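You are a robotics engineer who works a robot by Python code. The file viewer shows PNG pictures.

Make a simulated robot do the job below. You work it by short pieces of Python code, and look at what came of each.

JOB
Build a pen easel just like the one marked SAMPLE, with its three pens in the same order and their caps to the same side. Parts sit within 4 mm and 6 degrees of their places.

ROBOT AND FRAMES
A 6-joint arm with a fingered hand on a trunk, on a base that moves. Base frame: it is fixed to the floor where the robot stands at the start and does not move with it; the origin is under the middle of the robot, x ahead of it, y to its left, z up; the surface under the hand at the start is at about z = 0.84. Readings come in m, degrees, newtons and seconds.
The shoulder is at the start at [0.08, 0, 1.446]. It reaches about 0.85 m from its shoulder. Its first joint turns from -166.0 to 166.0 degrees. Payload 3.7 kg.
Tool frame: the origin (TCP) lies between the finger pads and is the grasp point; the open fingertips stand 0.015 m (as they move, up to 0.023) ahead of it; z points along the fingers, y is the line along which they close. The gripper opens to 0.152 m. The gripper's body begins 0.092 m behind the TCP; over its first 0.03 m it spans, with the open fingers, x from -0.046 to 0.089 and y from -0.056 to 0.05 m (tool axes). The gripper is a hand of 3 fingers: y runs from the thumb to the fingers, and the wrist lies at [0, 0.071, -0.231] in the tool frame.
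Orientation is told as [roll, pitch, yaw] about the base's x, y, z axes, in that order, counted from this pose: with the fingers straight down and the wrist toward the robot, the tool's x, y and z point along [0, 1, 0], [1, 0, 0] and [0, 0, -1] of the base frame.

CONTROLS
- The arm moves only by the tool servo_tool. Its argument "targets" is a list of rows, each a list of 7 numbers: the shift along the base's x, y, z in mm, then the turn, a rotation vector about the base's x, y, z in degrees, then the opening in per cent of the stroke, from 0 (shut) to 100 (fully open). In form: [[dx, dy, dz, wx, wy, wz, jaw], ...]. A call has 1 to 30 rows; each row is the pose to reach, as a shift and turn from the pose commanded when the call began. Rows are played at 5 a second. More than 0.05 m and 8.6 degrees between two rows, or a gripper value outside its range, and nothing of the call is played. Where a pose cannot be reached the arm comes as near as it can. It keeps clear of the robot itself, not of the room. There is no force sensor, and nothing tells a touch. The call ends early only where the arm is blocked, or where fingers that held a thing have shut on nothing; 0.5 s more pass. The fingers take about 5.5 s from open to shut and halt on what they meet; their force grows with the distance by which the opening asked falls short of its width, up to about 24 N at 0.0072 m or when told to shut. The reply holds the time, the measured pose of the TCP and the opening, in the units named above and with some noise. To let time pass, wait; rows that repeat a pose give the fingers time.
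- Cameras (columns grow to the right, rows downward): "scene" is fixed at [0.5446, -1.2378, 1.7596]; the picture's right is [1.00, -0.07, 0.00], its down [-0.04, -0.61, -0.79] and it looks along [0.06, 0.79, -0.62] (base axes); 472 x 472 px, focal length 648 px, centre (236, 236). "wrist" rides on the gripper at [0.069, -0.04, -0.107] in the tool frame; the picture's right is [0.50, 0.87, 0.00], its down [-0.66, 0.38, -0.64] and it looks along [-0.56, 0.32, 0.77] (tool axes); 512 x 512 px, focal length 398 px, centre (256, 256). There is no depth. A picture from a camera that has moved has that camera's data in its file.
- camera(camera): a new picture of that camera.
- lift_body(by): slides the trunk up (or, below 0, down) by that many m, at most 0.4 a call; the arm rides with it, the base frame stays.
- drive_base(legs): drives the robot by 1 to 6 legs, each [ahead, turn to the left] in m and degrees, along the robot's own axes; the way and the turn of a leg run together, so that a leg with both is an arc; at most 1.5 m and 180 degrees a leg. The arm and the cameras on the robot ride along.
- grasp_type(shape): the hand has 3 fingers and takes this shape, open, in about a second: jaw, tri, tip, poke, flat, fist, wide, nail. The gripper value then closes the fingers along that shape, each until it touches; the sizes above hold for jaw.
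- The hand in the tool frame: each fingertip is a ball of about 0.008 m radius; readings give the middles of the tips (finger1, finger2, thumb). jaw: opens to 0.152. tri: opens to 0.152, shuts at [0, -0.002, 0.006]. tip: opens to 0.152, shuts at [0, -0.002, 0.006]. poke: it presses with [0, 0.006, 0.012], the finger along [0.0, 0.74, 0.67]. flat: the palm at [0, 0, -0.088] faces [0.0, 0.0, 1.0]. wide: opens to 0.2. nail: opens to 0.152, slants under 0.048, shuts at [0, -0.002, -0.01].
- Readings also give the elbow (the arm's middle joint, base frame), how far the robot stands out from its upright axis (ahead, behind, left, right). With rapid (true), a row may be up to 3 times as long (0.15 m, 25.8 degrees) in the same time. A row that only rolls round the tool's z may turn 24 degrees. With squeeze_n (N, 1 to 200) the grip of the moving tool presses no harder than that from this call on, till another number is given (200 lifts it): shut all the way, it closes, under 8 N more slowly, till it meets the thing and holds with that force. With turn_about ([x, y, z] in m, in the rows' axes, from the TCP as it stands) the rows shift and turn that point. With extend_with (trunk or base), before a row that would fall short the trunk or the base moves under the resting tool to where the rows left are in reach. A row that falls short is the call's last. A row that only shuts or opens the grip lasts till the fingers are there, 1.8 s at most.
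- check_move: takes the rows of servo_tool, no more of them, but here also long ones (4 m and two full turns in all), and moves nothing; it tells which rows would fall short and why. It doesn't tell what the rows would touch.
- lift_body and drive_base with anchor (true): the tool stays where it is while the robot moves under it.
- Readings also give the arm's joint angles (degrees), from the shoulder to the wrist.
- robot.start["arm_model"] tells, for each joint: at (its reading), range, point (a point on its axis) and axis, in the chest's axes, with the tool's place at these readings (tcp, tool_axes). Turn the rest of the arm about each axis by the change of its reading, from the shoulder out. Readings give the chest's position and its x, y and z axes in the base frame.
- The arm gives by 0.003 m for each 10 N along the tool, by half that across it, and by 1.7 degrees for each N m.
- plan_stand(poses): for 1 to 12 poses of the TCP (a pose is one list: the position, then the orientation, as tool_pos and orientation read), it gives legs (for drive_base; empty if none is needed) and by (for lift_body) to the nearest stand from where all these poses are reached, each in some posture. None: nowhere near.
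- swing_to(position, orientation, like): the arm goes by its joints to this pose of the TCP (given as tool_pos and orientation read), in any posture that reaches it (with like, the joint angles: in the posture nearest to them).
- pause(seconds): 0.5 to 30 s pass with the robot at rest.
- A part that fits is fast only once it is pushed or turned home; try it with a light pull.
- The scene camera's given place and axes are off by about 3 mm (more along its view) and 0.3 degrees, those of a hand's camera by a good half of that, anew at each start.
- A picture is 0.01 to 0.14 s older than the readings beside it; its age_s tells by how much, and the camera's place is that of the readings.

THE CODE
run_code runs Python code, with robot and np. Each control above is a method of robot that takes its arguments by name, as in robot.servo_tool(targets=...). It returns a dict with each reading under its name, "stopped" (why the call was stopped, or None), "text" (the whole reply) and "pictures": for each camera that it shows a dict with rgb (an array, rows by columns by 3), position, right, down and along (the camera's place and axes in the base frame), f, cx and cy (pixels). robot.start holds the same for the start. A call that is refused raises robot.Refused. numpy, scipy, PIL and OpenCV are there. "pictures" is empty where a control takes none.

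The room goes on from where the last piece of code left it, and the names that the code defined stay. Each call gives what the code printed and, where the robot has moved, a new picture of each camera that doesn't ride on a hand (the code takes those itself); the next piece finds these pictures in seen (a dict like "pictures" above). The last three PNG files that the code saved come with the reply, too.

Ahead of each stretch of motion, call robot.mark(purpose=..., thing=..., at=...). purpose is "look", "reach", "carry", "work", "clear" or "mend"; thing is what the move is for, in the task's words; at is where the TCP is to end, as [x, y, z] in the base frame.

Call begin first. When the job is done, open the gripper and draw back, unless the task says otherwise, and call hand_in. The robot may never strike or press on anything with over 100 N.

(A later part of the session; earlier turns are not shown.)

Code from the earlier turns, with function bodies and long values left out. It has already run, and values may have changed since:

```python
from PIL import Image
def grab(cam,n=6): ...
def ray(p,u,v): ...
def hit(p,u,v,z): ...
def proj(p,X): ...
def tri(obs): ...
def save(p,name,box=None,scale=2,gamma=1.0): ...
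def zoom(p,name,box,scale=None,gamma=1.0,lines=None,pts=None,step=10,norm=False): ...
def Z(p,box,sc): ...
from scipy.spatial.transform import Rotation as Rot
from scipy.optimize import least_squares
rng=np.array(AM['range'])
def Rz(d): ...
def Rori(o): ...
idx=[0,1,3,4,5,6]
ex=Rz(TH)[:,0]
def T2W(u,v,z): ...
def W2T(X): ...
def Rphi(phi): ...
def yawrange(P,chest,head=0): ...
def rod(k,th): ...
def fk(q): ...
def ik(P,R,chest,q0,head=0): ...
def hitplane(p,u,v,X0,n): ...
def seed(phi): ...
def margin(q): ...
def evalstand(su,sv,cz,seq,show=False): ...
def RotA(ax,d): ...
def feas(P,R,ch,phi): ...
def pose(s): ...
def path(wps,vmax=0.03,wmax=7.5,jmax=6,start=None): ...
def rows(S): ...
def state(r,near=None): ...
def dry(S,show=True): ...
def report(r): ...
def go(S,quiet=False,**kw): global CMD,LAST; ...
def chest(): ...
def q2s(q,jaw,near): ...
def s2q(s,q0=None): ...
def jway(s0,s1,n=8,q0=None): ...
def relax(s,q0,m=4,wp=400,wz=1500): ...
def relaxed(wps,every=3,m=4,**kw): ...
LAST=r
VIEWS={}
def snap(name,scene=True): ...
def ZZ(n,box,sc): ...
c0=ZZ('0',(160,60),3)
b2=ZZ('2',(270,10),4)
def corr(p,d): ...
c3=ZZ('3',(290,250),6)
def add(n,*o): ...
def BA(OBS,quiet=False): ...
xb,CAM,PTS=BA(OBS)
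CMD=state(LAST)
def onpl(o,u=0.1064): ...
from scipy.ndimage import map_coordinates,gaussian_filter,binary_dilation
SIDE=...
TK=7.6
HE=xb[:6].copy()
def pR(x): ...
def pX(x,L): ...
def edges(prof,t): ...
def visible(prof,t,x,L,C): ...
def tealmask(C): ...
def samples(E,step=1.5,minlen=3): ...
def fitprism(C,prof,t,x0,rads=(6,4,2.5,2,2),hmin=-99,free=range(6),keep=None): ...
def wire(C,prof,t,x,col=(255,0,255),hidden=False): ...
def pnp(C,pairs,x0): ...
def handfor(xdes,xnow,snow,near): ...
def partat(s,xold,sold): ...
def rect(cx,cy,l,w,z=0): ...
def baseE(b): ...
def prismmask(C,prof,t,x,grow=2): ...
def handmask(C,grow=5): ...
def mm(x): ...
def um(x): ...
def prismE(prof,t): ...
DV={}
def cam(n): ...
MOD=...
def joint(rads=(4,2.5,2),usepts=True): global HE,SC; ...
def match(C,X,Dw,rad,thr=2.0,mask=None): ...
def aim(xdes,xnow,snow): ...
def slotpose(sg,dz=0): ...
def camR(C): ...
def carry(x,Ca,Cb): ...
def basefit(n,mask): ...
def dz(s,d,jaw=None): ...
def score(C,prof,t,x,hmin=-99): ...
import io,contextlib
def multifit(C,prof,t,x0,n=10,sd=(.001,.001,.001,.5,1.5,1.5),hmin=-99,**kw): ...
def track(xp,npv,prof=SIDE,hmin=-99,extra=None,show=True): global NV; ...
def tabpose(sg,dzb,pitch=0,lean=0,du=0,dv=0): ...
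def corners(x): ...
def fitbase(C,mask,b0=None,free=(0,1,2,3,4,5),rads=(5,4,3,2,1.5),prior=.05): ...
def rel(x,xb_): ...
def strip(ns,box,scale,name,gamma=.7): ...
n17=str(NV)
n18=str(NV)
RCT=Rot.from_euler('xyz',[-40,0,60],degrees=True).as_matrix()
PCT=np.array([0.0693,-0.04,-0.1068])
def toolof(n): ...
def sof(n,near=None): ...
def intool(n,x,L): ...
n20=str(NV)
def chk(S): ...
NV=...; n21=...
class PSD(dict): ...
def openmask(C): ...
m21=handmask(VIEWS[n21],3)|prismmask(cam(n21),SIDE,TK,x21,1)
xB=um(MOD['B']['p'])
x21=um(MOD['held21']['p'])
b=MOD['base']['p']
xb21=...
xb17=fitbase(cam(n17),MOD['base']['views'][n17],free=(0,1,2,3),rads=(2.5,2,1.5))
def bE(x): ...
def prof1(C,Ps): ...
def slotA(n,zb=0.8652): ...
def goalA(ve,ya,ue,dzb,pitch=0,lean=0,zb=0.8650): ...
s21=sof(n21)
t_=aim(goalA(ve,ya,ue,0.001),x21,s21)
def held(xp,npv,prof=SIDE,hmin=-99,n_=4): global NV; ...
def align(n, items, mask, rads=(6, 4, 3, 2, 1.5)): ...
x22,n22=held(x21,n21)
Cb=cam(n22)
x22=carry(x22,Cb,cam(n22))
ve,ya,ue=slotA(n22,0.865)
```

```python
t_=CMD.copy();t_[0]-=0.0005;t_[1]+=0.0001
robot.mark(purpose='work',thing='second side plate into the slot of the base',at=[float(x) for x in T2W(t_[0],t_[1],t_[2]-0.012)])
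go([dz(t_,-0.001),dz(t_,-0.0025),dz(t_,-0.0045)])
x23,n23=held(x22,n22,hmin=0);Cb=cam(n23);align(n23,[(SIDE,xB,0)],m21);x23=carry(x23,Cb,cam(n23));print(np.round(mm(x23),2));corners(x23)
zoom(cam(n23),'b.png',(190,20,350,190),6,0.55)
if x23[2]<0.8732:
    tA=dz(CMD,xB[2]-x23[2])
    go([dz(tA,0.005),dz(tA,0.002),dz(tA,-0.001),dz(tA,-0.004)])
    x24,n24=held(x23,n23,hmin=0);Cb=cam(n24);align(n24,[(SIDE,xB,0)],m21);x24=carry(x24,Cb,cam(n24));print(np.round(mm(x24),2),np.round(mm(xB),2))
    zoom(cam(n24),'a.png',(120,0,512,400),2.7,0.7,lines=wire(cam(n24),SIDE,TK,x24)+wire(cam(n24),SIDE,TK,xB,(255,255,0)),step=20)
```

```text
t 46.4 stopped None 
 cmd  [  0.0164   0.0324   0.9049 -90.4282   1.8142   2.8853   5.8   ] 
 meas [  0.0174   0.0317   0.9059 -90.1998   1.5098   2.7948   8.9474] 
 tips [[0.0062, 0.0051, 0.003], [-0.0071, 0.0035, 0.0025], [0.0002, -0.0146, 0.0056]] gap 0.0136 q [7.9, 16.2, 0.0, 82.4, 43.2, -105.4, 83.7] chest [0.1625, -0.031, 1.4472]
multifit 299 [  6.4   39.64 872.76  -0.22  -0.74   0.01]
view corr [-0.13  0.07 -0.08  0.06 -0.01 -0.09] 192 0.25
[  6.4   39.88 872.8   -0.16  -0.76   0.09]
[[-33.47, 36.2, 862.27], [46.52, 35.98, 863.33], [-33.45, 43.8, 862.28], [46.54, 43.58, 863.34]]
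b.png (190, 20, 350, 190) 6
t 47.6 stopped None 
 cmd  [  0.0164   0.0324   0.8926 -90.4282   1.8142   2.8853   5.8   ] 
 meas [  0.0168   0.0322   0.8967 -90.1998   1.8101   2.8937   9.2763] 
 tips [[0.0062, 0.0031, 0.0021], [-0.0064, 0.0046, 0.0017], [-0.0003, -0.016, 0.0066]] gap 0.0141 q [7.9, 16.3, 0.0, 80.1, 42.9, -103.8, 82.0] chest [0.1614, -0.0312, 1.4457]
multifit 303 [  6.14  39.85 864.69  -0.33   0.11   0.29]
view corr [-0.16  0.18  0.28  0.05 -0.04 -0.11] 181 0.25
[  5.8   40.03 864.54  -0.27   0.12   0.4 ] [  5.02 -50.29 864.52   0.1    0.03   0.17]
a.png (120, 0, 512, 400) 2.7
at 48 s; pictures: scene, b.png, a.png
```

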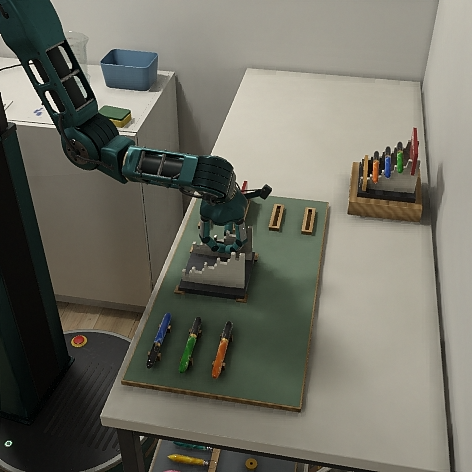

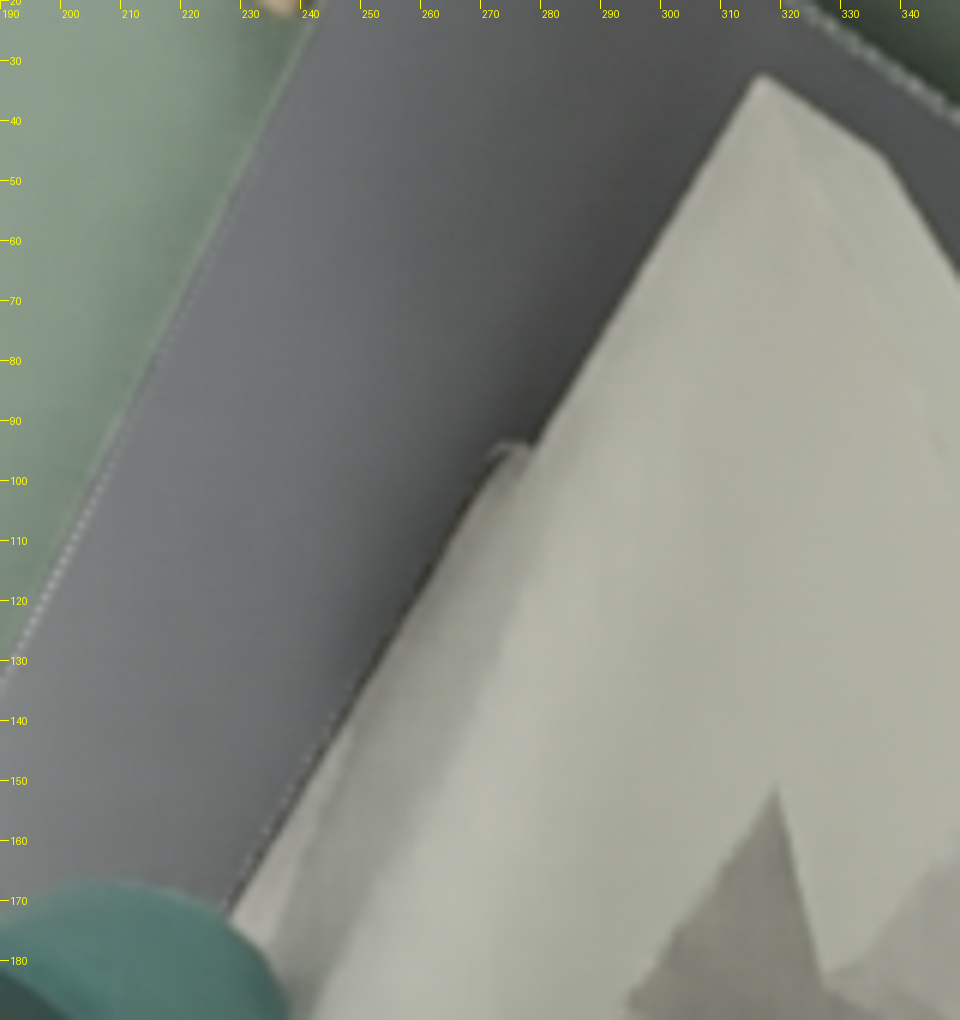

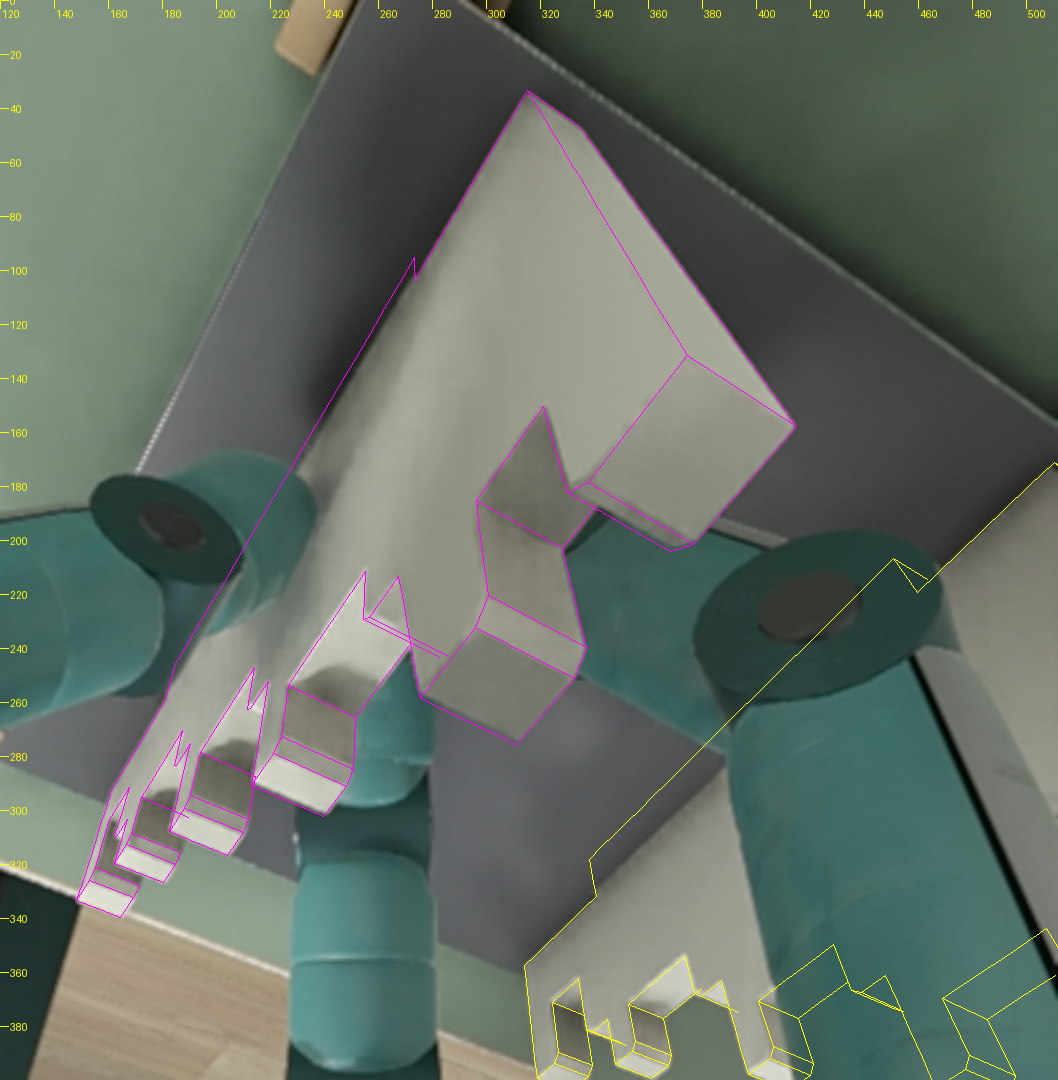

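```python
xA=x24.copy()
def tipcam(n,he):
    V=dict(VIEWS[n]);V['position']=PCT;V['right'],V['down'],V['along']=RCT.T;return corr(V,he)
def arc(n,i,tip,a0,a1):
    C=tipcam(n,HE);q=proj(C,tip);dep=(tip-C['position'])@C['along'];r0=C['f']*0.0085/dep;out=[]
    im=gaussian_filter(C['rgb'],(.5,.5,0))
    for a_ in np.radians(np.arange(a0,a1,8)):
        rr=np.arange(r0*.7,r0*1.45,.25);P=q+np.c_[np.cos(a_)*rr,-np.sin(a_)*rr]
        if (P<2).any() or (P>510).any(): continue
        pr=np.stack([map_coordinates(im[...,c_],[P[:,1]-.5,P[:,0]-.5],order=1) for c_ in range(3)],-1)
        G=np.linalg.norm(pr[6:]-pr[:-6],axis=1);j=np.argmax(G)
        if G[j]>12: out.append(P[j+3])
    return np.array(out)
AR=[]
for n,jw in(('0',100),('2',30),('3',26),(n17,26),(n18,24)):
    tips=np.array(VIEWS[n]['r']['fingertips'])
    for i,(a0,a1) in enumerate(((100,215),(10,171),(-35,81))):
        if n=='0' and i!=1: a0,a1=((100,190),None,(-10,81))[i]
        P=arc(n,i,tips[i],a0,a1)
        if len(P): AR.append((n,i,tips[i],P))
def ftip(x):
    he=np.r_[x[:3],HE[3:]];out=[]
    for n,i,tip,P in AR:
        C=tipcam(n,he)
        for u,v in P: o,d=ray(C,u,v);out.append(np.linalg.norm(np.cross(tip-o,d))*1000-x[3])
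    return np.array(out)
r=least_squares(ftip,np.r_[HE[:3],8.5],loss='soft_l1',f_scale=.3);print(r.x,HE,np.median(np.abs(r.fun)),len(r.fun))
print('camera place in tool: by tips',tipcam('0',np.r_[r.x[:3],HE[3:]])['position'],'by scene fit',tipcam('0',HE)['position'])
for nm,u,os_ in(('bar -u',-0.0618,[c0(519,466),c0(476,505),c0(517,476),c0(167,736),c0(138,757),c0(86,826),c0(597,415),c0(590,478)]),('sign -u',0.0141,[c0(760,706),c0(724,728),c0(411,902),c0(384,918),c0(828,655),c0(912,832),c0(356,1108)]),
   ('sign +u',0.0217,[c3(376,296),c3(311,363),c3(274,848),c3(316,872),b2(497,258),b2(458,308),b2(657,230),b2(650,266)]),('bar +u',-0.0541,[b2(838,480),b2(804,518),b2(481,864),b2(456,890),b2(938,449),b2(940,424),b2(418,975)])):
    print(nm,[np.round(W2T(hitplane(cam(o[0]),o[1],o[2],T2W(u,0.209,0),Rz(-0.3)@ex))[1:]*1000,1).tolist() for o in os_])
for k_ in('barrack++','barslot++','bartop+-','signtop+-','signtop--','signtop++','signtop-+','tray'): print(k_,W2T(PTS[k_]))
```

```text
[0.3892 1.6877 4.7438 8.8417] [ 0.3646  0.5384  1.1834 -0.0679 -0.0178 -0.123 ] 0.3560002010570269 218
camera place in tool: by tips [ 0.0657 -0.0375 -0.1043] by scene fit [ 0.0685 -0.0391 -0.1062]
bar -u [[259.1, 861.4], [249.4, 863.2], [258.3, 863.6], [169.0, 864.0], [160.0, 863.9], [144.9, 873.2], [274.7, 863.1], [270.2, 876.3]]
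sign -u [[258.0, 865.2], [249.8, 865.6], [167.2, 865.2], [158.8, 865.4], [273.7, 862.4], [272.9, 904.4], [147.4, 906.8]]
sign +u [[249.3, 866.4], [258.2, 866.9], [272.9, 905.0], [268.8, 909.1], [159.7, 867.0], [168.3, 866.1], [144.1, 904.1], [147.5, 908.8]]
bar +u [[160.4, 862.3], [167.9, 862.6], [250.1, 862.7], [257.6, 862.5], [148.2, 876.1], [145.5, 872.0], [273.1, 872.9]]
barrack++ [-0.0456  0.2811  0.8614]
barslot++ [-0.0526  0.275   0.8612]
bartop+- [-0.054   0.1481  0.8768]
signtop+- [0.0211 0.1475 0.9083]
signtop-- [0.0139 0.1478 0.9083]
signtop++ [0.0205 0.2707 0.9078]
signtop-+ [0.014  0.2699 0.9085]
tray [-0.0985  0.3012  0.8506]
at 48 s; pictures: none, as the robot has not moved
```

```python
def ftip2(x):
    out=[]
    for n,i,tip,P in AR:
        C=tipcam(n,HE);rr=np.linalg.norm(tip[:2]);tp=np.r_[tip[:2]*(1+x[1]/1000/rr),tip[2]+x[0]/1000]
        for u,v in P: o,d=ray(C,u,v);out.append(np.linalg.norm(np.cross(tp-o,d))*1000-x[2])
    return np.array(out)
r=least_squares(ftip2,[0,0,8.5],loss='soft_l1',f_scale=.3);print('dz,dr,radius',r.x,np.median(np.abs(r.fun)))
def circ(C,X,rad,col=(255,0,255)):
    a_=np.linspace(0,2*np.pi,33);d=X-C['position'];d/=np.linalg.norm(d);e1=np.cross(d,C['right']);e1/=np.linalg.norm(e1);e2=np.cross(d,e1)
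    return (X+rad*(np.cos(a_)[:,None]*e1+np.sin(a_)[:,None]*e2),col)
ims=[]
for n,sn in(('0','S'),('2','S2'),('3','S3'),(n17,'S'+n17),(n18,'S'+n18),('5','S5')):
    P,R=toolof(n);C=cam(sn);T_=P+np.array(VIEWS[n]['r']['fingertips'])@R.T;q=proj(C,T_[2] if n=='0' else P).astype(int)
    with contextlib.redirect_stdout(io.StringIO()): zoom(C,'/tmp/t.png',(q[0]-24,q[1]-22,q[0]+24,q[1]+22),10,.7,lines=[circ(C,X,.0087) for X in T_])
    ims.append(np.array(Image.open('/tmp/t.png')))
Image.fromarray(np.vstack([np.hstack(ims[:3]),np.hstack(ims[3:])])).save('a.png')
ims=[]
for n in('3','5',n21):
    P,R=toolof(n);C=cam(n);T_=P+np.array(VIEWS[n]['r']['fingertips'])@R.T
    with contextlib.redirect_stdout(io.StringIO()): zoom(C,'/tmp/t.png',(130,130,380,330),2.4,.7,lines=[circ(C,X,.0087) for X in T_],step=20)
    ims.append(np.array(Image.open('/tmp/t.png')))
Image.fromarray(np.hstack(ims)).save('b.png')
import os;os.remove('/tmp/t.png')
```

```text
dz,dr,radius [ 1.0855  2.3691 10.2086] 0.30782236125662177
at 48 s; pictures: a.png, b.png
```

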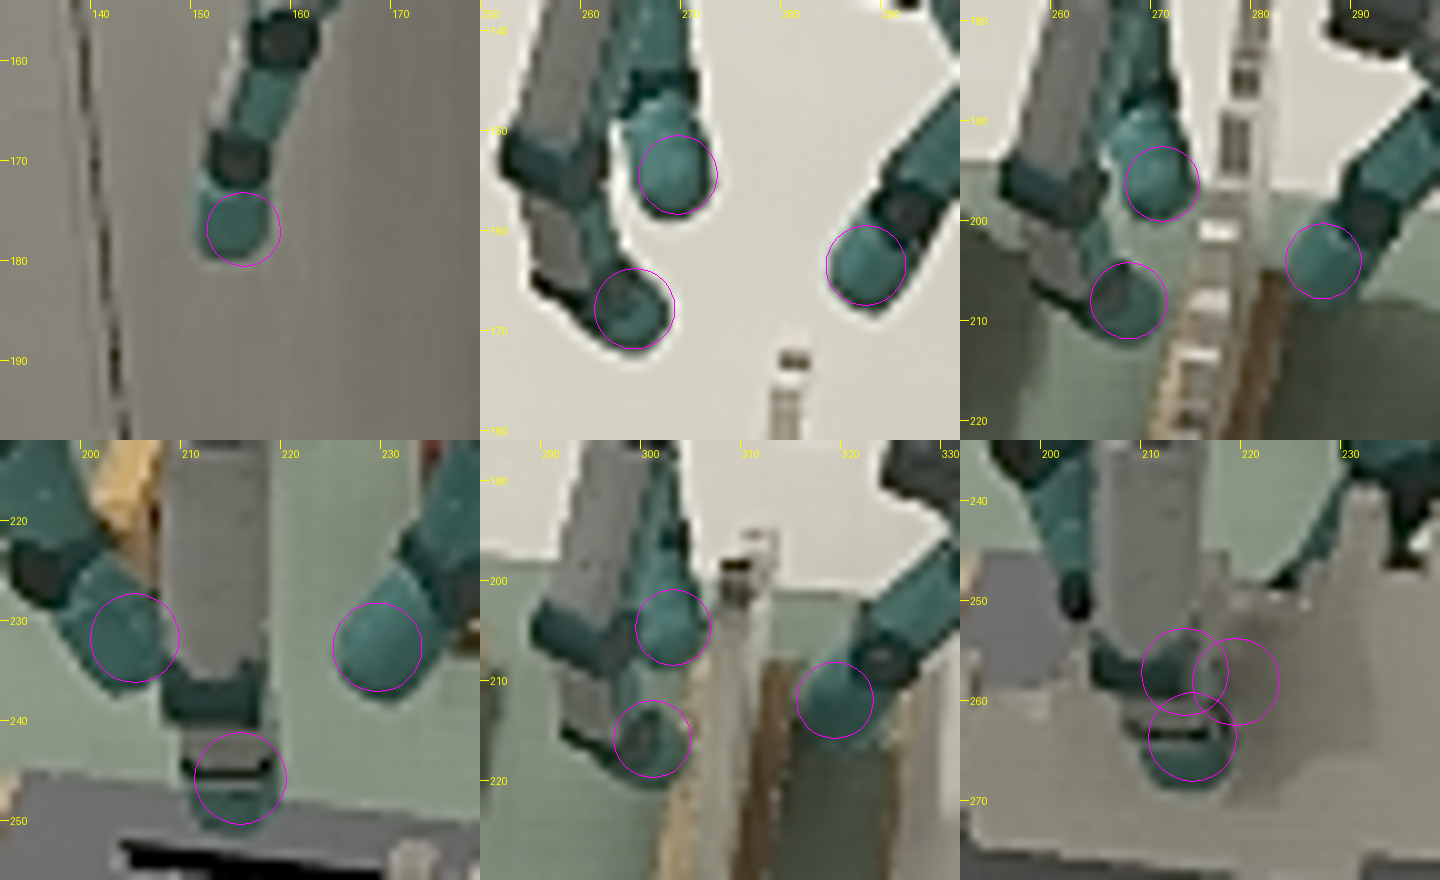

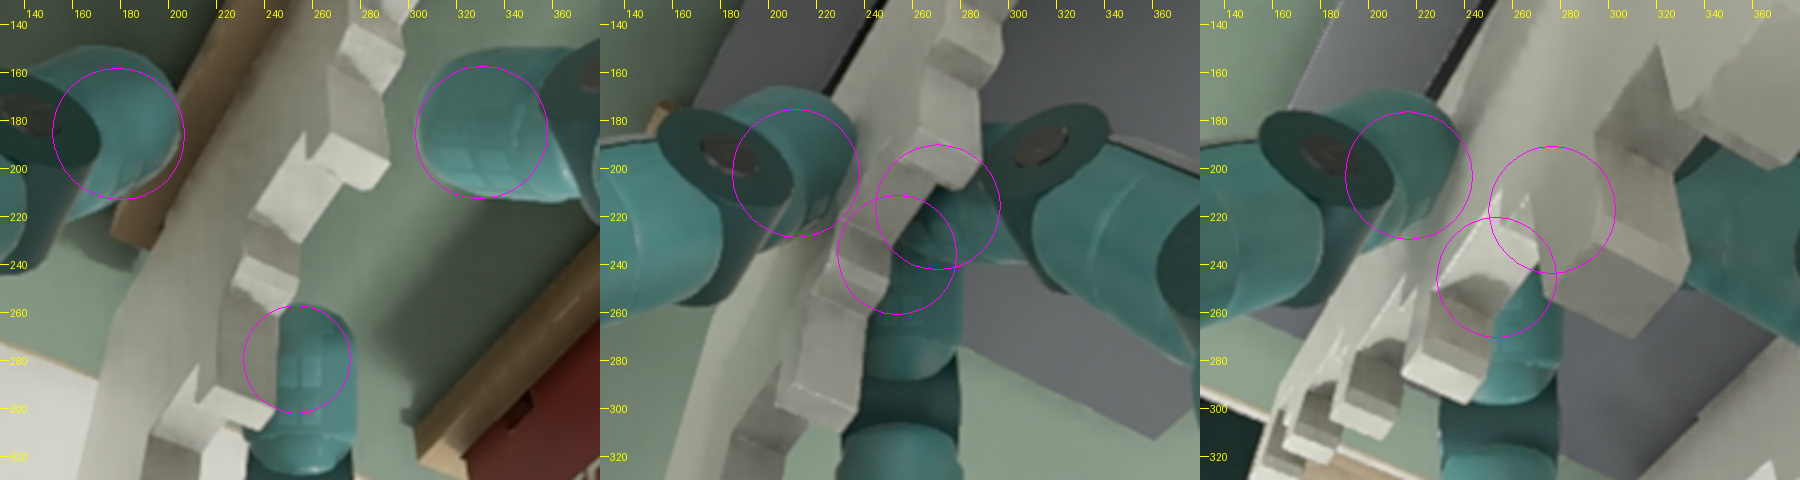

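```python
def cross_prof(H,nd,ch,L=64.4,nw=8.5,c=1.4):
    P=[(-L,0),(-L,H-ch),(-L+ch,H),(L-ch,H),(L,H-ch),(L,0)]
    for s in(45,-45): P+=[(s+nw/2+c,0),(s+nw/2,c),(s+nw/2,nd),(s-nw/2,nd),(s-nw/2,c),(s-nw/2-c,0)]
    return np.array(P,float)
BAR=cross_prof(25,12,3.6);SIGN=cross_prof(56.5,14.2,3.8)
xbar0=multifit(cam('0'),BAR,TK,[-0.0577,0.2094,0.8517,89.7,0,0],hmin=10.5,n=4,free=(0,1,2,3),sd=(.001,.001,.001,.3,0,0))
xbar2=multifit(cam('2'),BAR,TK,xbar0,hmin=10.5,n=1,free=(0,1))
xsg0=multifit(cam('0'),SIGN,TK,[0.0175,0.2088,0.8517,89.7,0,0],hmin=10.5,n=4,free=(0,1,2,3),sd=(.001,.001,.001,.3,0,0))
xsg2=multifit(cam('2'),SIGN,TK,xsg0,hmin=10.5,n=1,free=(0,1))
def between(s,h):
    a_,b_=pX(xA,[s,0,h]),pX(xB,[s,0,h]);d=W2T(a_)-W2T(b_);return np.r_[W2T((a_+b_)/2),np.degrees(np.arctan2(d[1],d[0])),0,0]
def virt(s,n='5'):
    P,R=pose(np.array(s,float));V=dict(VIEWS[n]);V['position']=P+R@PCT;V['right'],V['down'],V['along']=(R@RCT).T;V['rgb']=np.where(handmask(VIEWS[n],1)[...,None],VIEWS[n]['rgb'],20);return corr(V,HE)
ims=[]
for phi in(-120,120):
    row=[]
    for pr,s,h,gh in((BAR,-52.85,16,25.5),(SIGN,50.7,75,48)):
        x=between(s,h+12);C=virt([x[0]+0.007,x[1],x[2]+gh/1000,phi,0,0,0])
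        with contextlib.redirect_stdout(io.StringIO()): zoom(C,'/tmp/t.png',(0,0,512,512),1.2,.7,lines=wire(C,pr,TK,x)+wire(C,SIDE,TK,xA,(255,255,0))+wire(C,SIDE,TK,xB,(255,255,0)),step=100)
        row.append(np.array(Image.open('/tmp/t.png')))
    ims.append(np.hstack(row))
Image.fromarray(np.vstack(ims)).save('a.png');os.remove('/tmp/t.png')
```

```text
multifit 167 [-58.71 210.28 853.32  89.69   0.     0.  ]
multifit 107 [-55.98 208.4  853.32  89.69   0.     0.  ]
multifit 197 [ 15.84 209.51 852.92  89.66   0.     0.  ]
multifit 186 [ 18.14 208.48 852.92  89.66   0.     0.  ]
at 48 s; pictures: a.png
```

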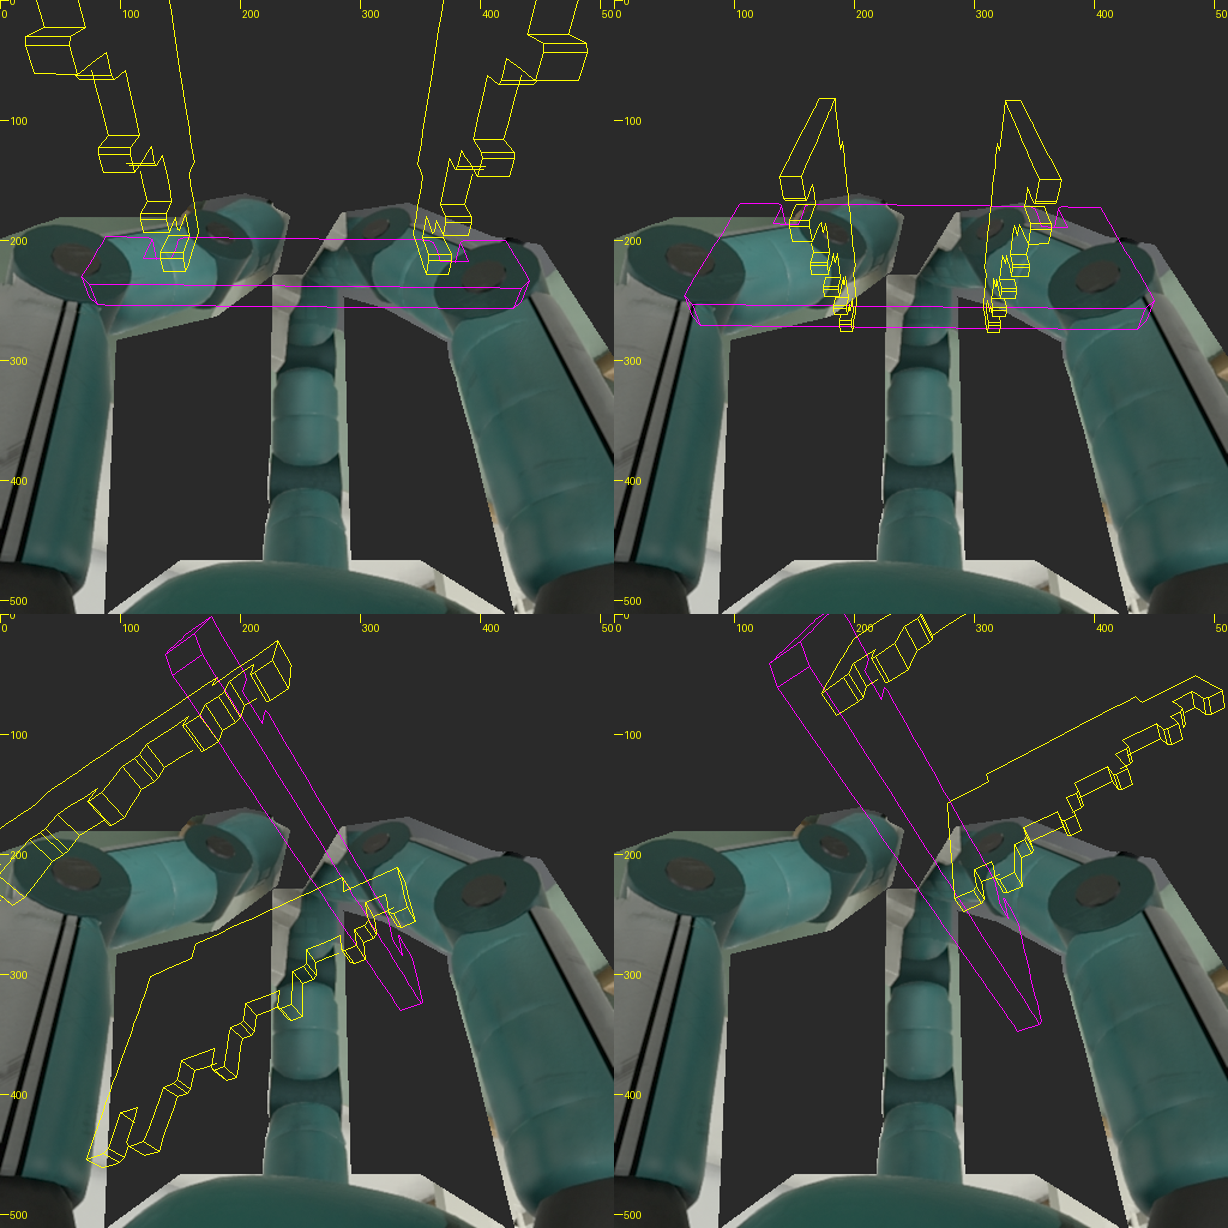

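```python
op=dz(tA,-0.001,24);op[1]+=0.0012
Op=[np.r_[(CMD+(op-CMD)*f)[:6],j] for f,j in((.5,12),(.9,16),(1,20),(1,24))];Op[-1][2]+=0.003
Sc=path([[0.013,0.035,0.94,-90.5,0,1,25],[0.016,0.037,0.976,-91,-3,0,25]],start=Op[-1],vmax=0.022);dry(Sc)
gb=np.array([-0.0573+0.0047,0.2092,0.8772,119.7,0,0,22])
sv,lv=CMD.copy(),dict(LAST)
CMD=Sc[-1].copy();LAST=dict(LAST);LAST['joint angles']=s2q(CMD)
Wp=relaxed([[0.08,0.115,0.975,-55,0,0,25],[0.115,0.165,0.96,10,0,0,25],[0.08,0.198,0.955,75,0,0,25],[0.0,0.208,0.952,112,0,0,24],[-0.049,0.209,0.935,119.7,0,0,23]],every=3,m=5,wp=250);print(np.array(Wp))
CMD,LAST=sv,lv
```

```text
5 margins [9, 6, 3, -1, -9] end [   5.   20.    0.   92.   44. -115.   99.]
ik err 9.396951712531216 [  0.016   0.037   0.976 -91.     -3.     -0.     25.   ]
[[  0.0897   0.1089   0.9744 -73.3063   6.1458   0.7971  25.    ]
 [  0.1114   0.1231   0.9742 -49.8332  -6.1331   0.1751  25.    ]
 [  0.117    0.1456   0.9692 -27.74    -0.3747  -0.6261  25.    ]
 [  0.1237   0.1603   0.9625  -5.4797   4.7127   0.1673  25.    ]
 [  0.1218   0.1704   0.9588  16.962    5.5251   1.4812  25.    ]
 [  0.1095   0.1812   0.9572  39.3005   2.3349   1.1869  25.    ]
 [  0.0973   0.1948   0.9559  61.4853  -1.2647  -0.5787  25.    ]
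 [  0.0886   0.2046   0.954   83.9257  -1.6605  -0.5768  24.9332]
 [  0.0254   0.2056   0.9529 106.2238   0.854    0.4474  24.3039]
 [ -0.049    0.209    0.935  119.7      0.       0.      23.    ]]
at 48 s; pictures: none, as the robot has not moved
```

```python
Sc=path([[0.018,0.035,0.94,-91,0,0,25],[0.036,0.036,0.978,-93,-2,-2,25]],start=Op[-1],vmax=0.022)
Sr=path([[0.085,0.09,0.978,-76,-4,-1,25],[0.113,0.125,0.974,-50,-6,0,25],[0.119,0.146,0.968,-28,-0.4,-0.5,25],[0.1237,0.1603,0.961,-5.5,4.5,0.2,25],[0.1218,0.1704,0.958,17,5.5,1.5,25],[0.112,0.1812,0.956,39.3,2.5,1.2,25],[0.10,0.1948,0.955,61.5,-1,-0.5,25],[0.085,0.2046,0.954,84,-1.5,-0.5,25],[0.0254,0.208,0.951,108,0,0,24],[-0.047,0.209,0.935,119.7,0,0,23],dz(gb,0.025),gb],start=Sc[-1],wmax=8,vmax=0.026)
m=dry(np.vstack([Sc,Sr]));tx=robot.check_move(targets=rows(np.vstack([Sc,Sr])[::-1][::2][::-1]))['text'];print(tx)
if m>=1 and 'every row' in tx:
    robot.mark(purpose='clear',thing='second side plate of the easel',at=[float(x) for x in T2W(*Sc[-1,:3])])
    go(np.vstack([Op,Sc]));NV+=1;n25=str(NV);snap(n25)
    robot.mark(purpose='reach',thing='front bar of the easel',at=[float(x) for x in T2W(*gb[:3])])
    go(Sr);NV+=1;n26=str(NV);snap(n26)
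    zoom(cam(n25),'b.png',(0,0,512,512),2,0.8,lines=wire(cam(n25),SIDE,TK,xA)+wire(cam(n25),SIDE,TK,xB),step=20)
    x26=multifit(cam(n26),BAR,TK,[-0.0573,0.2092,0.852,89.7,0,0],hmin=10.5,n=8,free=(0,1,2,3),sd=(.001,.001,.001,.3,0,0));print(intool(n26,x26,[0,0,19]))
    zoom(cam(n26),'a.png',(0,0,512,512),2,0.8,lines=wire(cam(n26),BAR,TK,x26),step=20)
```

```text
38 margins [9, 6, 3, 2, 1, 1, 2, 2, 1, 1, 3, -1, -16, -4, -2, -1, -1, -1, -1, 7, 8, -1, -2, -2, -4, -1, -767, -664, -598, -500, -461, -417, -370, -345, -334, -347, -365, -377] end [-38.  31.   0.  61. -40. -92. 172.]
every row is in reach
fingertips at the last pose, as now bent (base frame): [[0.575, 0.009, 0.875], [0.586, 0.013, 0.875], [0.586, -0.008, 0.871]]
at 48 s; pictures: scene
```

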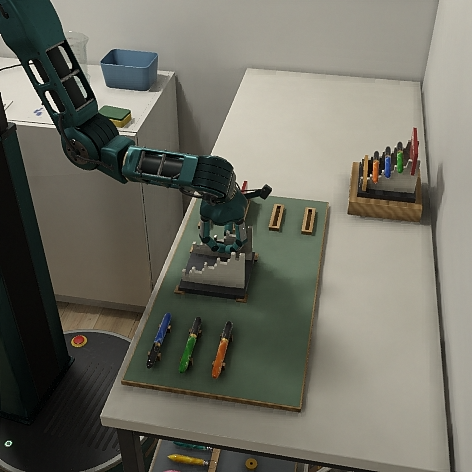

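```python
from scipy.ndimage import gaussian_filter1d
CH=[np.array([0.1635,-0.0313,1.446]),-22.07]
def chest(): return CH[0],CH[1]
def ik(P,R,chest,q0,head=0):
    Pc=Rz(-head)@(np.array(P)-chest);Rc=Rz(-head)@R;q=np.array(q0,float)
    for it in range(80):
        p,r,js,ax=fk(q);er=np.r_[Pc-p,Rot.from_matrix(Rc@r.T).as_rotvec()*.2]
        if np.linalg.norm(er)<1e-4:break
        J=np.vstack([np.cross(ax,p-js).T,ax.T*.2]);fr=np.ones(6)
        for _ in range(2):
            Jf=J*fr;dq=np.degrees(np.linalg.solve(Jf.T@Jf+1e-4*np.eye(6),Jf.T@er))
            fr[((q[idx]<=rng[idx,0])&(dq<0))|((q[idx]>=rng[idx,1])&(dq>0))]=0
        dq*=min(1,8/(np.abs(dq).max()+1e-9));q[idx]=np.clip(q[idx]+dq,rng[idx,0],rng[idx,1])
    return q,np.linalg.norm(er)*1000
def dry(S,show=True,q=None):
    q=np.array(LAST['joint angles']) if q is None else q;ch,hd=chest();ms=[]
    for s in S:
        q,er=ik(*pose(s),ch,q,hd);ms.append(round(margin(q) if er<.3 else -er))
    if show: print(len(S),'margins',ms,'end',np.round(q))
    return min(ms)
def safepath(wps,start=None,m=4,el=23,wp=250,wz=1200,sig=1.3,**kw):
    s0=CMD if start is None else start;S=np.vstack([s0,path(wps,start=s0,**kw)]);q=s2q(s0,np.array(LAST['joint angles']) if start is None else None);Q=[];dev=[]
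    lo=rng[idx,0]+m;hi=rng[idx,1]-m;lo[2]=el
    for s in S:
        def f(x):
            q=np.zeros(7);q[idx]=x;return (q2s(q,s[6],s[3])-s)[:6]*[wp,wp,wz,3,1,1]
        r=least_squares(f,np.clip(q[idx],lo+1,hi-1),bounds=(lo,hi));q=np.zeros(7);q[idx]=r.x;Q.append(q);dev.append(r.cost>.01)
    Q=np.array(Q);Qs=gaussian_filter1d(Q,sig,axis=0,mode='nearest');w_=np.clip(2*gaussian_filter1d(np.array(dev,float),1.0),0,1);w_[[0,-1]]=0
    Q=Q+(Qs-Q)*w_[:,None];out=np.array([q2s(q,s[6],s[3]) for q,s in zip(Q,S)]);out[-1]=S[-1];out[0]=s0
    st=[(np.linalg.norm(pose(a_)[0]-pose(b_)[0]),np.degrees(Rot.from_matrix(pose(a_)[1]@pose(b_)[1].T).magnitude())) for a_,b_ in zip(out[:-1],out[1:])];print('max step',np.max(st,0))
    return out[1:]
Sc=path([[0.018,0.035,0.94,-91,0,0,25],[0.042,0.036,0.976,-95,-2,-2,25]],start=Op[-1],vmax=0.022)
Sr=safepath([[0.09,0.10,0.972,-76,-3,-1,25],[0.11,0.14,0.955,-30,0,0,25],[0.11,0.165,0.945,15,0,0,25],[0.08,0.198,0.948,80,0,0,25],[0.01,0.208,0.95,112,0,0,24],[-0.047,0.209,0.935,119.7,0,0,23],dz(gb,0.025),gb],start=Sc[-1],wmax=7.3,vmax=0.026)
print(Sr[::2])
m=dry(np.vstack([Sc,Sr]));tx=robot.check_move(targets=rows(np.vstack([Sc,Sr])[::-1][::2][::-1]))['text'];print(tx)
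if m>=1 and 'every row' in tx:
    robot.mark(purpose='clear',thing='second side plate of the easel',at=[float(x) for x in T2W(*Sc[-1,:3])])
    go(np.vstack([Op,Sc]));NV+=1;n25=str(NV);snap(n25)
    robot.mark(purpose='reach',thing='front bar of the easel',at=[float(x) for x in T2W(*gb[:3])])
    go(Sr);NV+=1;n26=str(NV);snap(n26)
    zoom(cam(n25),'b.png',(0,0,512,512),2,0.8,lines=wire(cam(n25),SIDE,TK,xA)+wire(cam(n25),SIDE,TK,xB),step=20)
    x26=multifit(cam(n26),BAR,TK,[-0.0573,0.2092,0.852,89.7,0,0],hmin=10.5,n=8,free=(0,1,2,3),sd=(.001,.001,.001,.3,0,0));print(intool(n26,x26,[0,0,19]))
    zoom(cam(n26),'a.png',(0,0,512,512),2,0.8,lines=wire(cam(n26),BAR,TK,x26),step=20)
```

```text
max step [0.0256 7.3368]
[[  0.0593   0.0544   0.9744 -90.828   -1.6028  -1.7769  25.    ]
 [  0.0837   0.0843   0.9715 -80.77    -2.5237  -1.4378  25.    ]
 [  0.1054   0.1105   0.9671 -67.2503  -2.7314  -1.1523  25.    ]
 [  0.1147   0.1251   0.962  -52.9535  -2.2195  -0.7906  25.    ]
 [  0.1152   0.1349   0.9571 -38.5749  -0.8363  -0.4612  25.    ]
 [  0.1152   0.1451   0.9525 -24.2107   1.4878  -0.3414  25.    ]
 [  0.1175   0.155    0.9482  -9.8179   4.2388   0.0299  25.    ]
 [  0.1183   0.1623   0.9452   4.6924   5.7744   0.8545  25.    ]
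 [  0.1162   0.1684   0.9442  19.2458   5.6045   1.595   25.    ]
 [  0.1102   0.1751   0.9446  33.7291   3.8375   1.6337  25.    ]
 [  0.1023   0.1832   0.9455  48.1231   1.3631   0.8628  25.    ]
 [  0.0971   0.1921   0.9459  62.5377  -0.1762   0.2619  25.    ]
 [  0.0895   0.1998   0.9459  76.9831  -0.4598   0.23    25.    ]
 [  0.0676   0.2049   0.9465  91.3241  -0.1256   0.3725  24.8514]
 [  0.0322   0.2068   0.9494 105.522   -0.0067   0.0308  24.3555]
 [ -0.0172   0.2086   0.9467 116.4546  -0.       0.      23.6446]
 [ -0.0515   0.2092   0.9169 119.7     -0.       0.      22.2737]
 [ -0.0526   0.2092   0.8772 119.7      0.       0.      22.    ]]
40 margins [9, 6, 3, 3, 3, 4, 4, 4, 4, 4, 4, 4, 4, 4, 4, 4, 4, 4, 4, 4, 4, 4, 4, 4, 4, 4, 4, 4, 4, 4, 4, 4, 5, 5, 6, 6, 6, 9, 13, 15] end [ -45.    9.    0.   87.  -40. -100.  -88.]
every row is in reach
fingertips at the last pose, as now bent (base frame): [[0.575, 0.009, 0.875], [0.586, 0.013, 0.875], [0.586, -0.008, 0.871]]
t 50.3 stopped None 
 cmd  [  0.042   0.036   0.976 -95.     -2.     -2.     25.   ] 
 meas [  0.0428   0.0365   0.9765 -94.599   -2.0863  -2.24    25.    ] 
 tips [[0.0233, 0.0141, 0.0067], [-0.0227, 0.013, 0.0056], [-0.0009, -0.0265, 0.0063]] gap 0.038 q [3.6, 22.9, 0.0, 88.8, 40.8, -112.3, 100.1] chest [0.1626, -0.0319, 1.4458]
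t 58.0 stopped None 
 cmd  [ -0.0526   0.2092   0.8772 119.7      0.       0.      22.    ] 
 meas [ -0.053    0.21     0.8765 119.9     -0.1235  -0.1864  22.4342] 
 tips [[0.0209, 0.0122, 0.0059], [-0.0208, 0.0125, 0.0066], [0.0005, -0.0259, 0.006]] gap 0.0341 q [-45.2, 9.3, 0.0, 86.7, -40.3, -99.6, -88.0] chest [0.1622, -0.0319, 1.4459]
b.png (0, 0, 512, 512) 2
multifit 135 [-59.67 208.54 853.67  89.68   0.     0.  ]
[5.86 1.22 4.38]
a.png (0, 0, 512, 512) 2
at 58 s; pictures: scene, b.png, a.png
```

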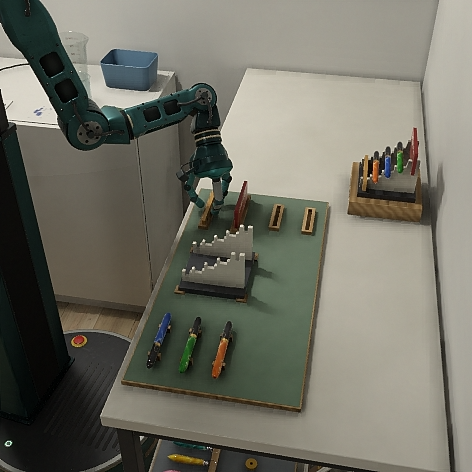

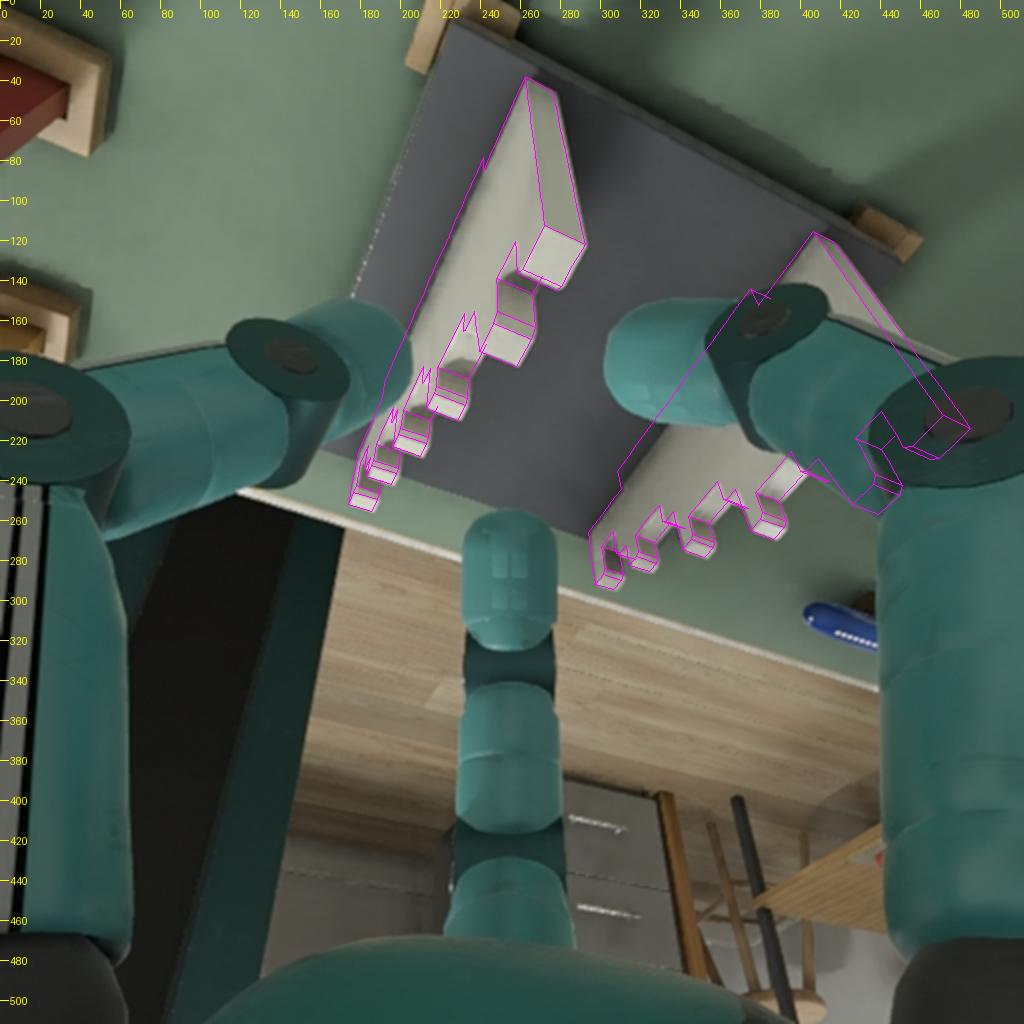

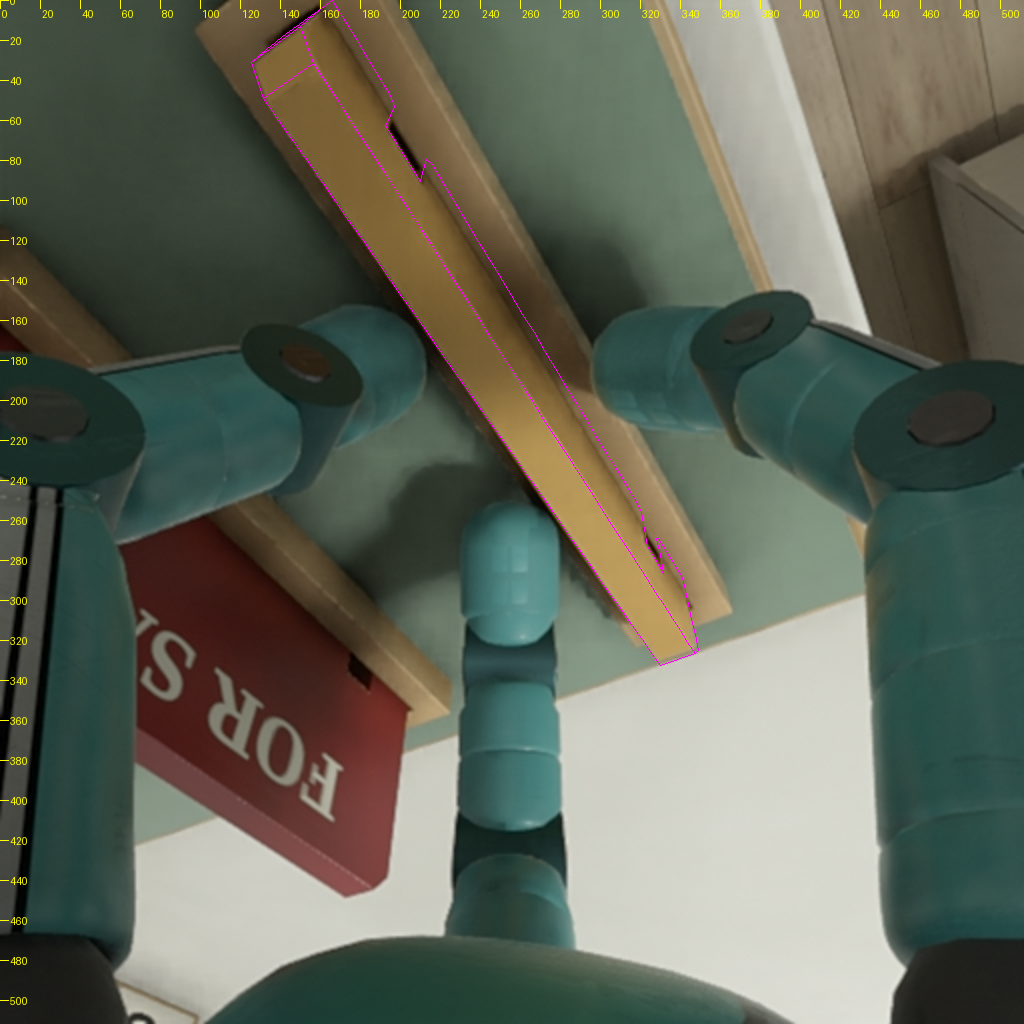

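```python
t_=CMD.copy();t_[0]+=0.0004;t_[6]=0
go([t_],squeeze_n=12)
x27,n27=held(x26,n26,BAR,hmin=10.5,n_=8);print(intool(n27,x27,[0,0,19]))
zoom(cam(n27),'a.png',(0,0,512,512),2,0.8,lines=wire(cam(n27),BAR,TK,x27),step=20)
```

```text
t 60.2 stopped None 
 cmd  [ -0.0522   0.2092   0.8772 119.7      0.       0.       0.    ] 
 meas [ -0.0531   0.2094   0.8767 119.9     -0.0867  -0.0498   6.5132] 
 tips [[0.0142, 0.0084, 0.0052], [-0.0074, 0.0031, 0.0046], [0.0005, -0.0073, 0.0043]] gap 0.0099 q [-45.0, 9.2, 0.0, 87.0, -40.2, -99.5, -88.2] chest [0.1625, -0.0316, 1.4458]
multifit 122 [-69.55 208.15 853.3   91.13  -3.95  41.77]
[ 4.   -0.08  9.48]
a.png (0, 0, 512, 512) 2
at 60 s; pictures: scene, a.png
```

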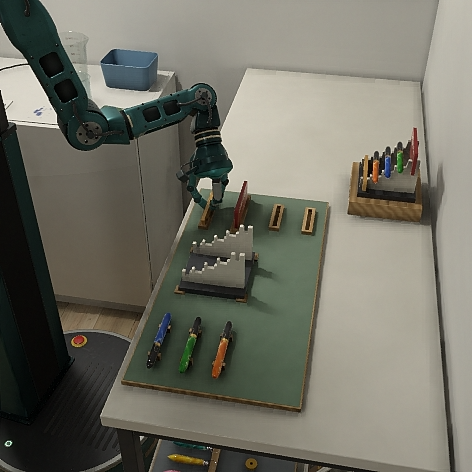

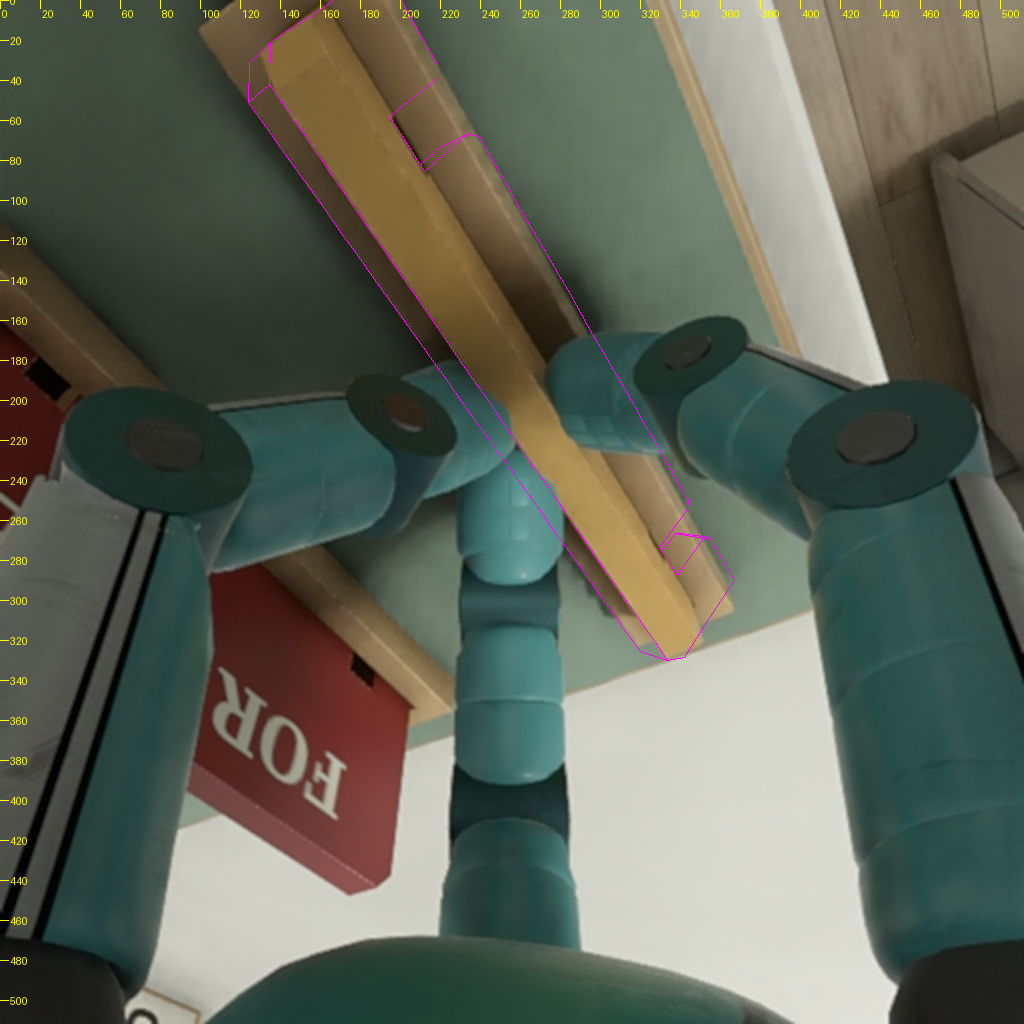

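```python
x27=x26.copy();x27[0]-=0.001
tg=between(-52.85,32);goal=handfor(tg,x27,sof(n27),120);print(goal)
goal[4:6]=0
robot.mark(purpose='carry',thing='front bar of the easel',at=[float(x) for x in T2W(goal[0],goal[1],goal[2]-0.031)])
c_=CMD.copy();c_[0]+=0.0006
Sa=np.array([dz(c_,0.004),dz(c_,0.011),dz(c_,0.021)])
Sb=path([[-0.050,0.19,0.922,119.7,0,0,0],[-0.043,0.10,0.930,119.7,0,0,0],[goal[0],goal[1]+0.012,0.926,goal[3],0,0,0],goal],start=Sa[-1],vmax=0.026)
S=np.vstack([Sa,Sb]);dry(S);go(S)
def multifit(C,prof,t,x0,n=10,sd=(.001,.001,.001,.5,1.5,1.5),hmin=-99,lim=(.004,.004,.004,5,5,9),**kw):
    rs=np.random.RandomState(0);best=(-1,np.array(x0,float))
    for i in range(n):
        xi=(best[1] if i%2 else np.array(x0))+(rs.randn(6)*sd if i else 0)
        with contextlib.redirect_stdout(io.StringIO()): x=fitprism(C,prof,t,xi,hmin=hmin,rads=(6,4,3,2,1.5) if i else (3,2,1.5),**kw)
        s_=score(C,prof,t,x,hmin)
        if s_>best[0] and (np.abs(x-x0)<lim).all():best=(s_,x)
    print('multifit',round(best[0]),np.round(mm(best[1]),2));return best[1]
x28,n28=held(x27,n27,BAR,n_=12);print(intool(n28,x28,[0,0,19]))
C=cam(n28);zoom(C,'a.png',(0,0,512,512),2,0.8,lines=wire(C,BAR,TK,x28)+wire(C,SIDE,TK,xA,(0,255,255))+wire(C,SIDE,TK,xB,(0,255,255)),step=20)
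zoom(C,'b.png',(110,0,290,180),6,0.7)
zoom(cam('S'+n28),'c.png',(160,205,265,305),10,.7)
```

```text
[ -0.0402  -0.0043   0.9199 119.7202  -0.0073   0.1039   0.    ]
13 margins [15, 14, 12, 11, 10, 11, 13, 15, 18, 21, 24, 27, 29] end [  -8.   -0.    0.  108.  -34.  -86. -124.]
t 63.2 stopped None 
 cmd  [ -0.0402  -0.0043   0.9199 119.7202   0.       0.       0.    ] 
 meas [ -0.0403  -0.0035   0.9202 120.0002   0.1732   0.1      6.5132] 
 tips [[0.0142, 0.0084, 0.0052], [-0.0066, 0.0037, 0.0036], [0.0, -0.008, 0.0032]] gap 0.0099 q [-7.9, -0.4, 0.0, 108.1, -33.9, -86.0, -123.9] chest [0.1626, -0.0321, 1.4458]
multifit 216 [-45.45  -5.48 897.14  90.61  -0.62  -4.63]
[7.43 1.72 4.22]
a.png (0, 0, 512, 512) 2
b.png (110, 0, 290, 180) 6
c.png (160, 205, 265, 305) 10
at 63 s; pictures: scene, a.png, b.png, c.png
```

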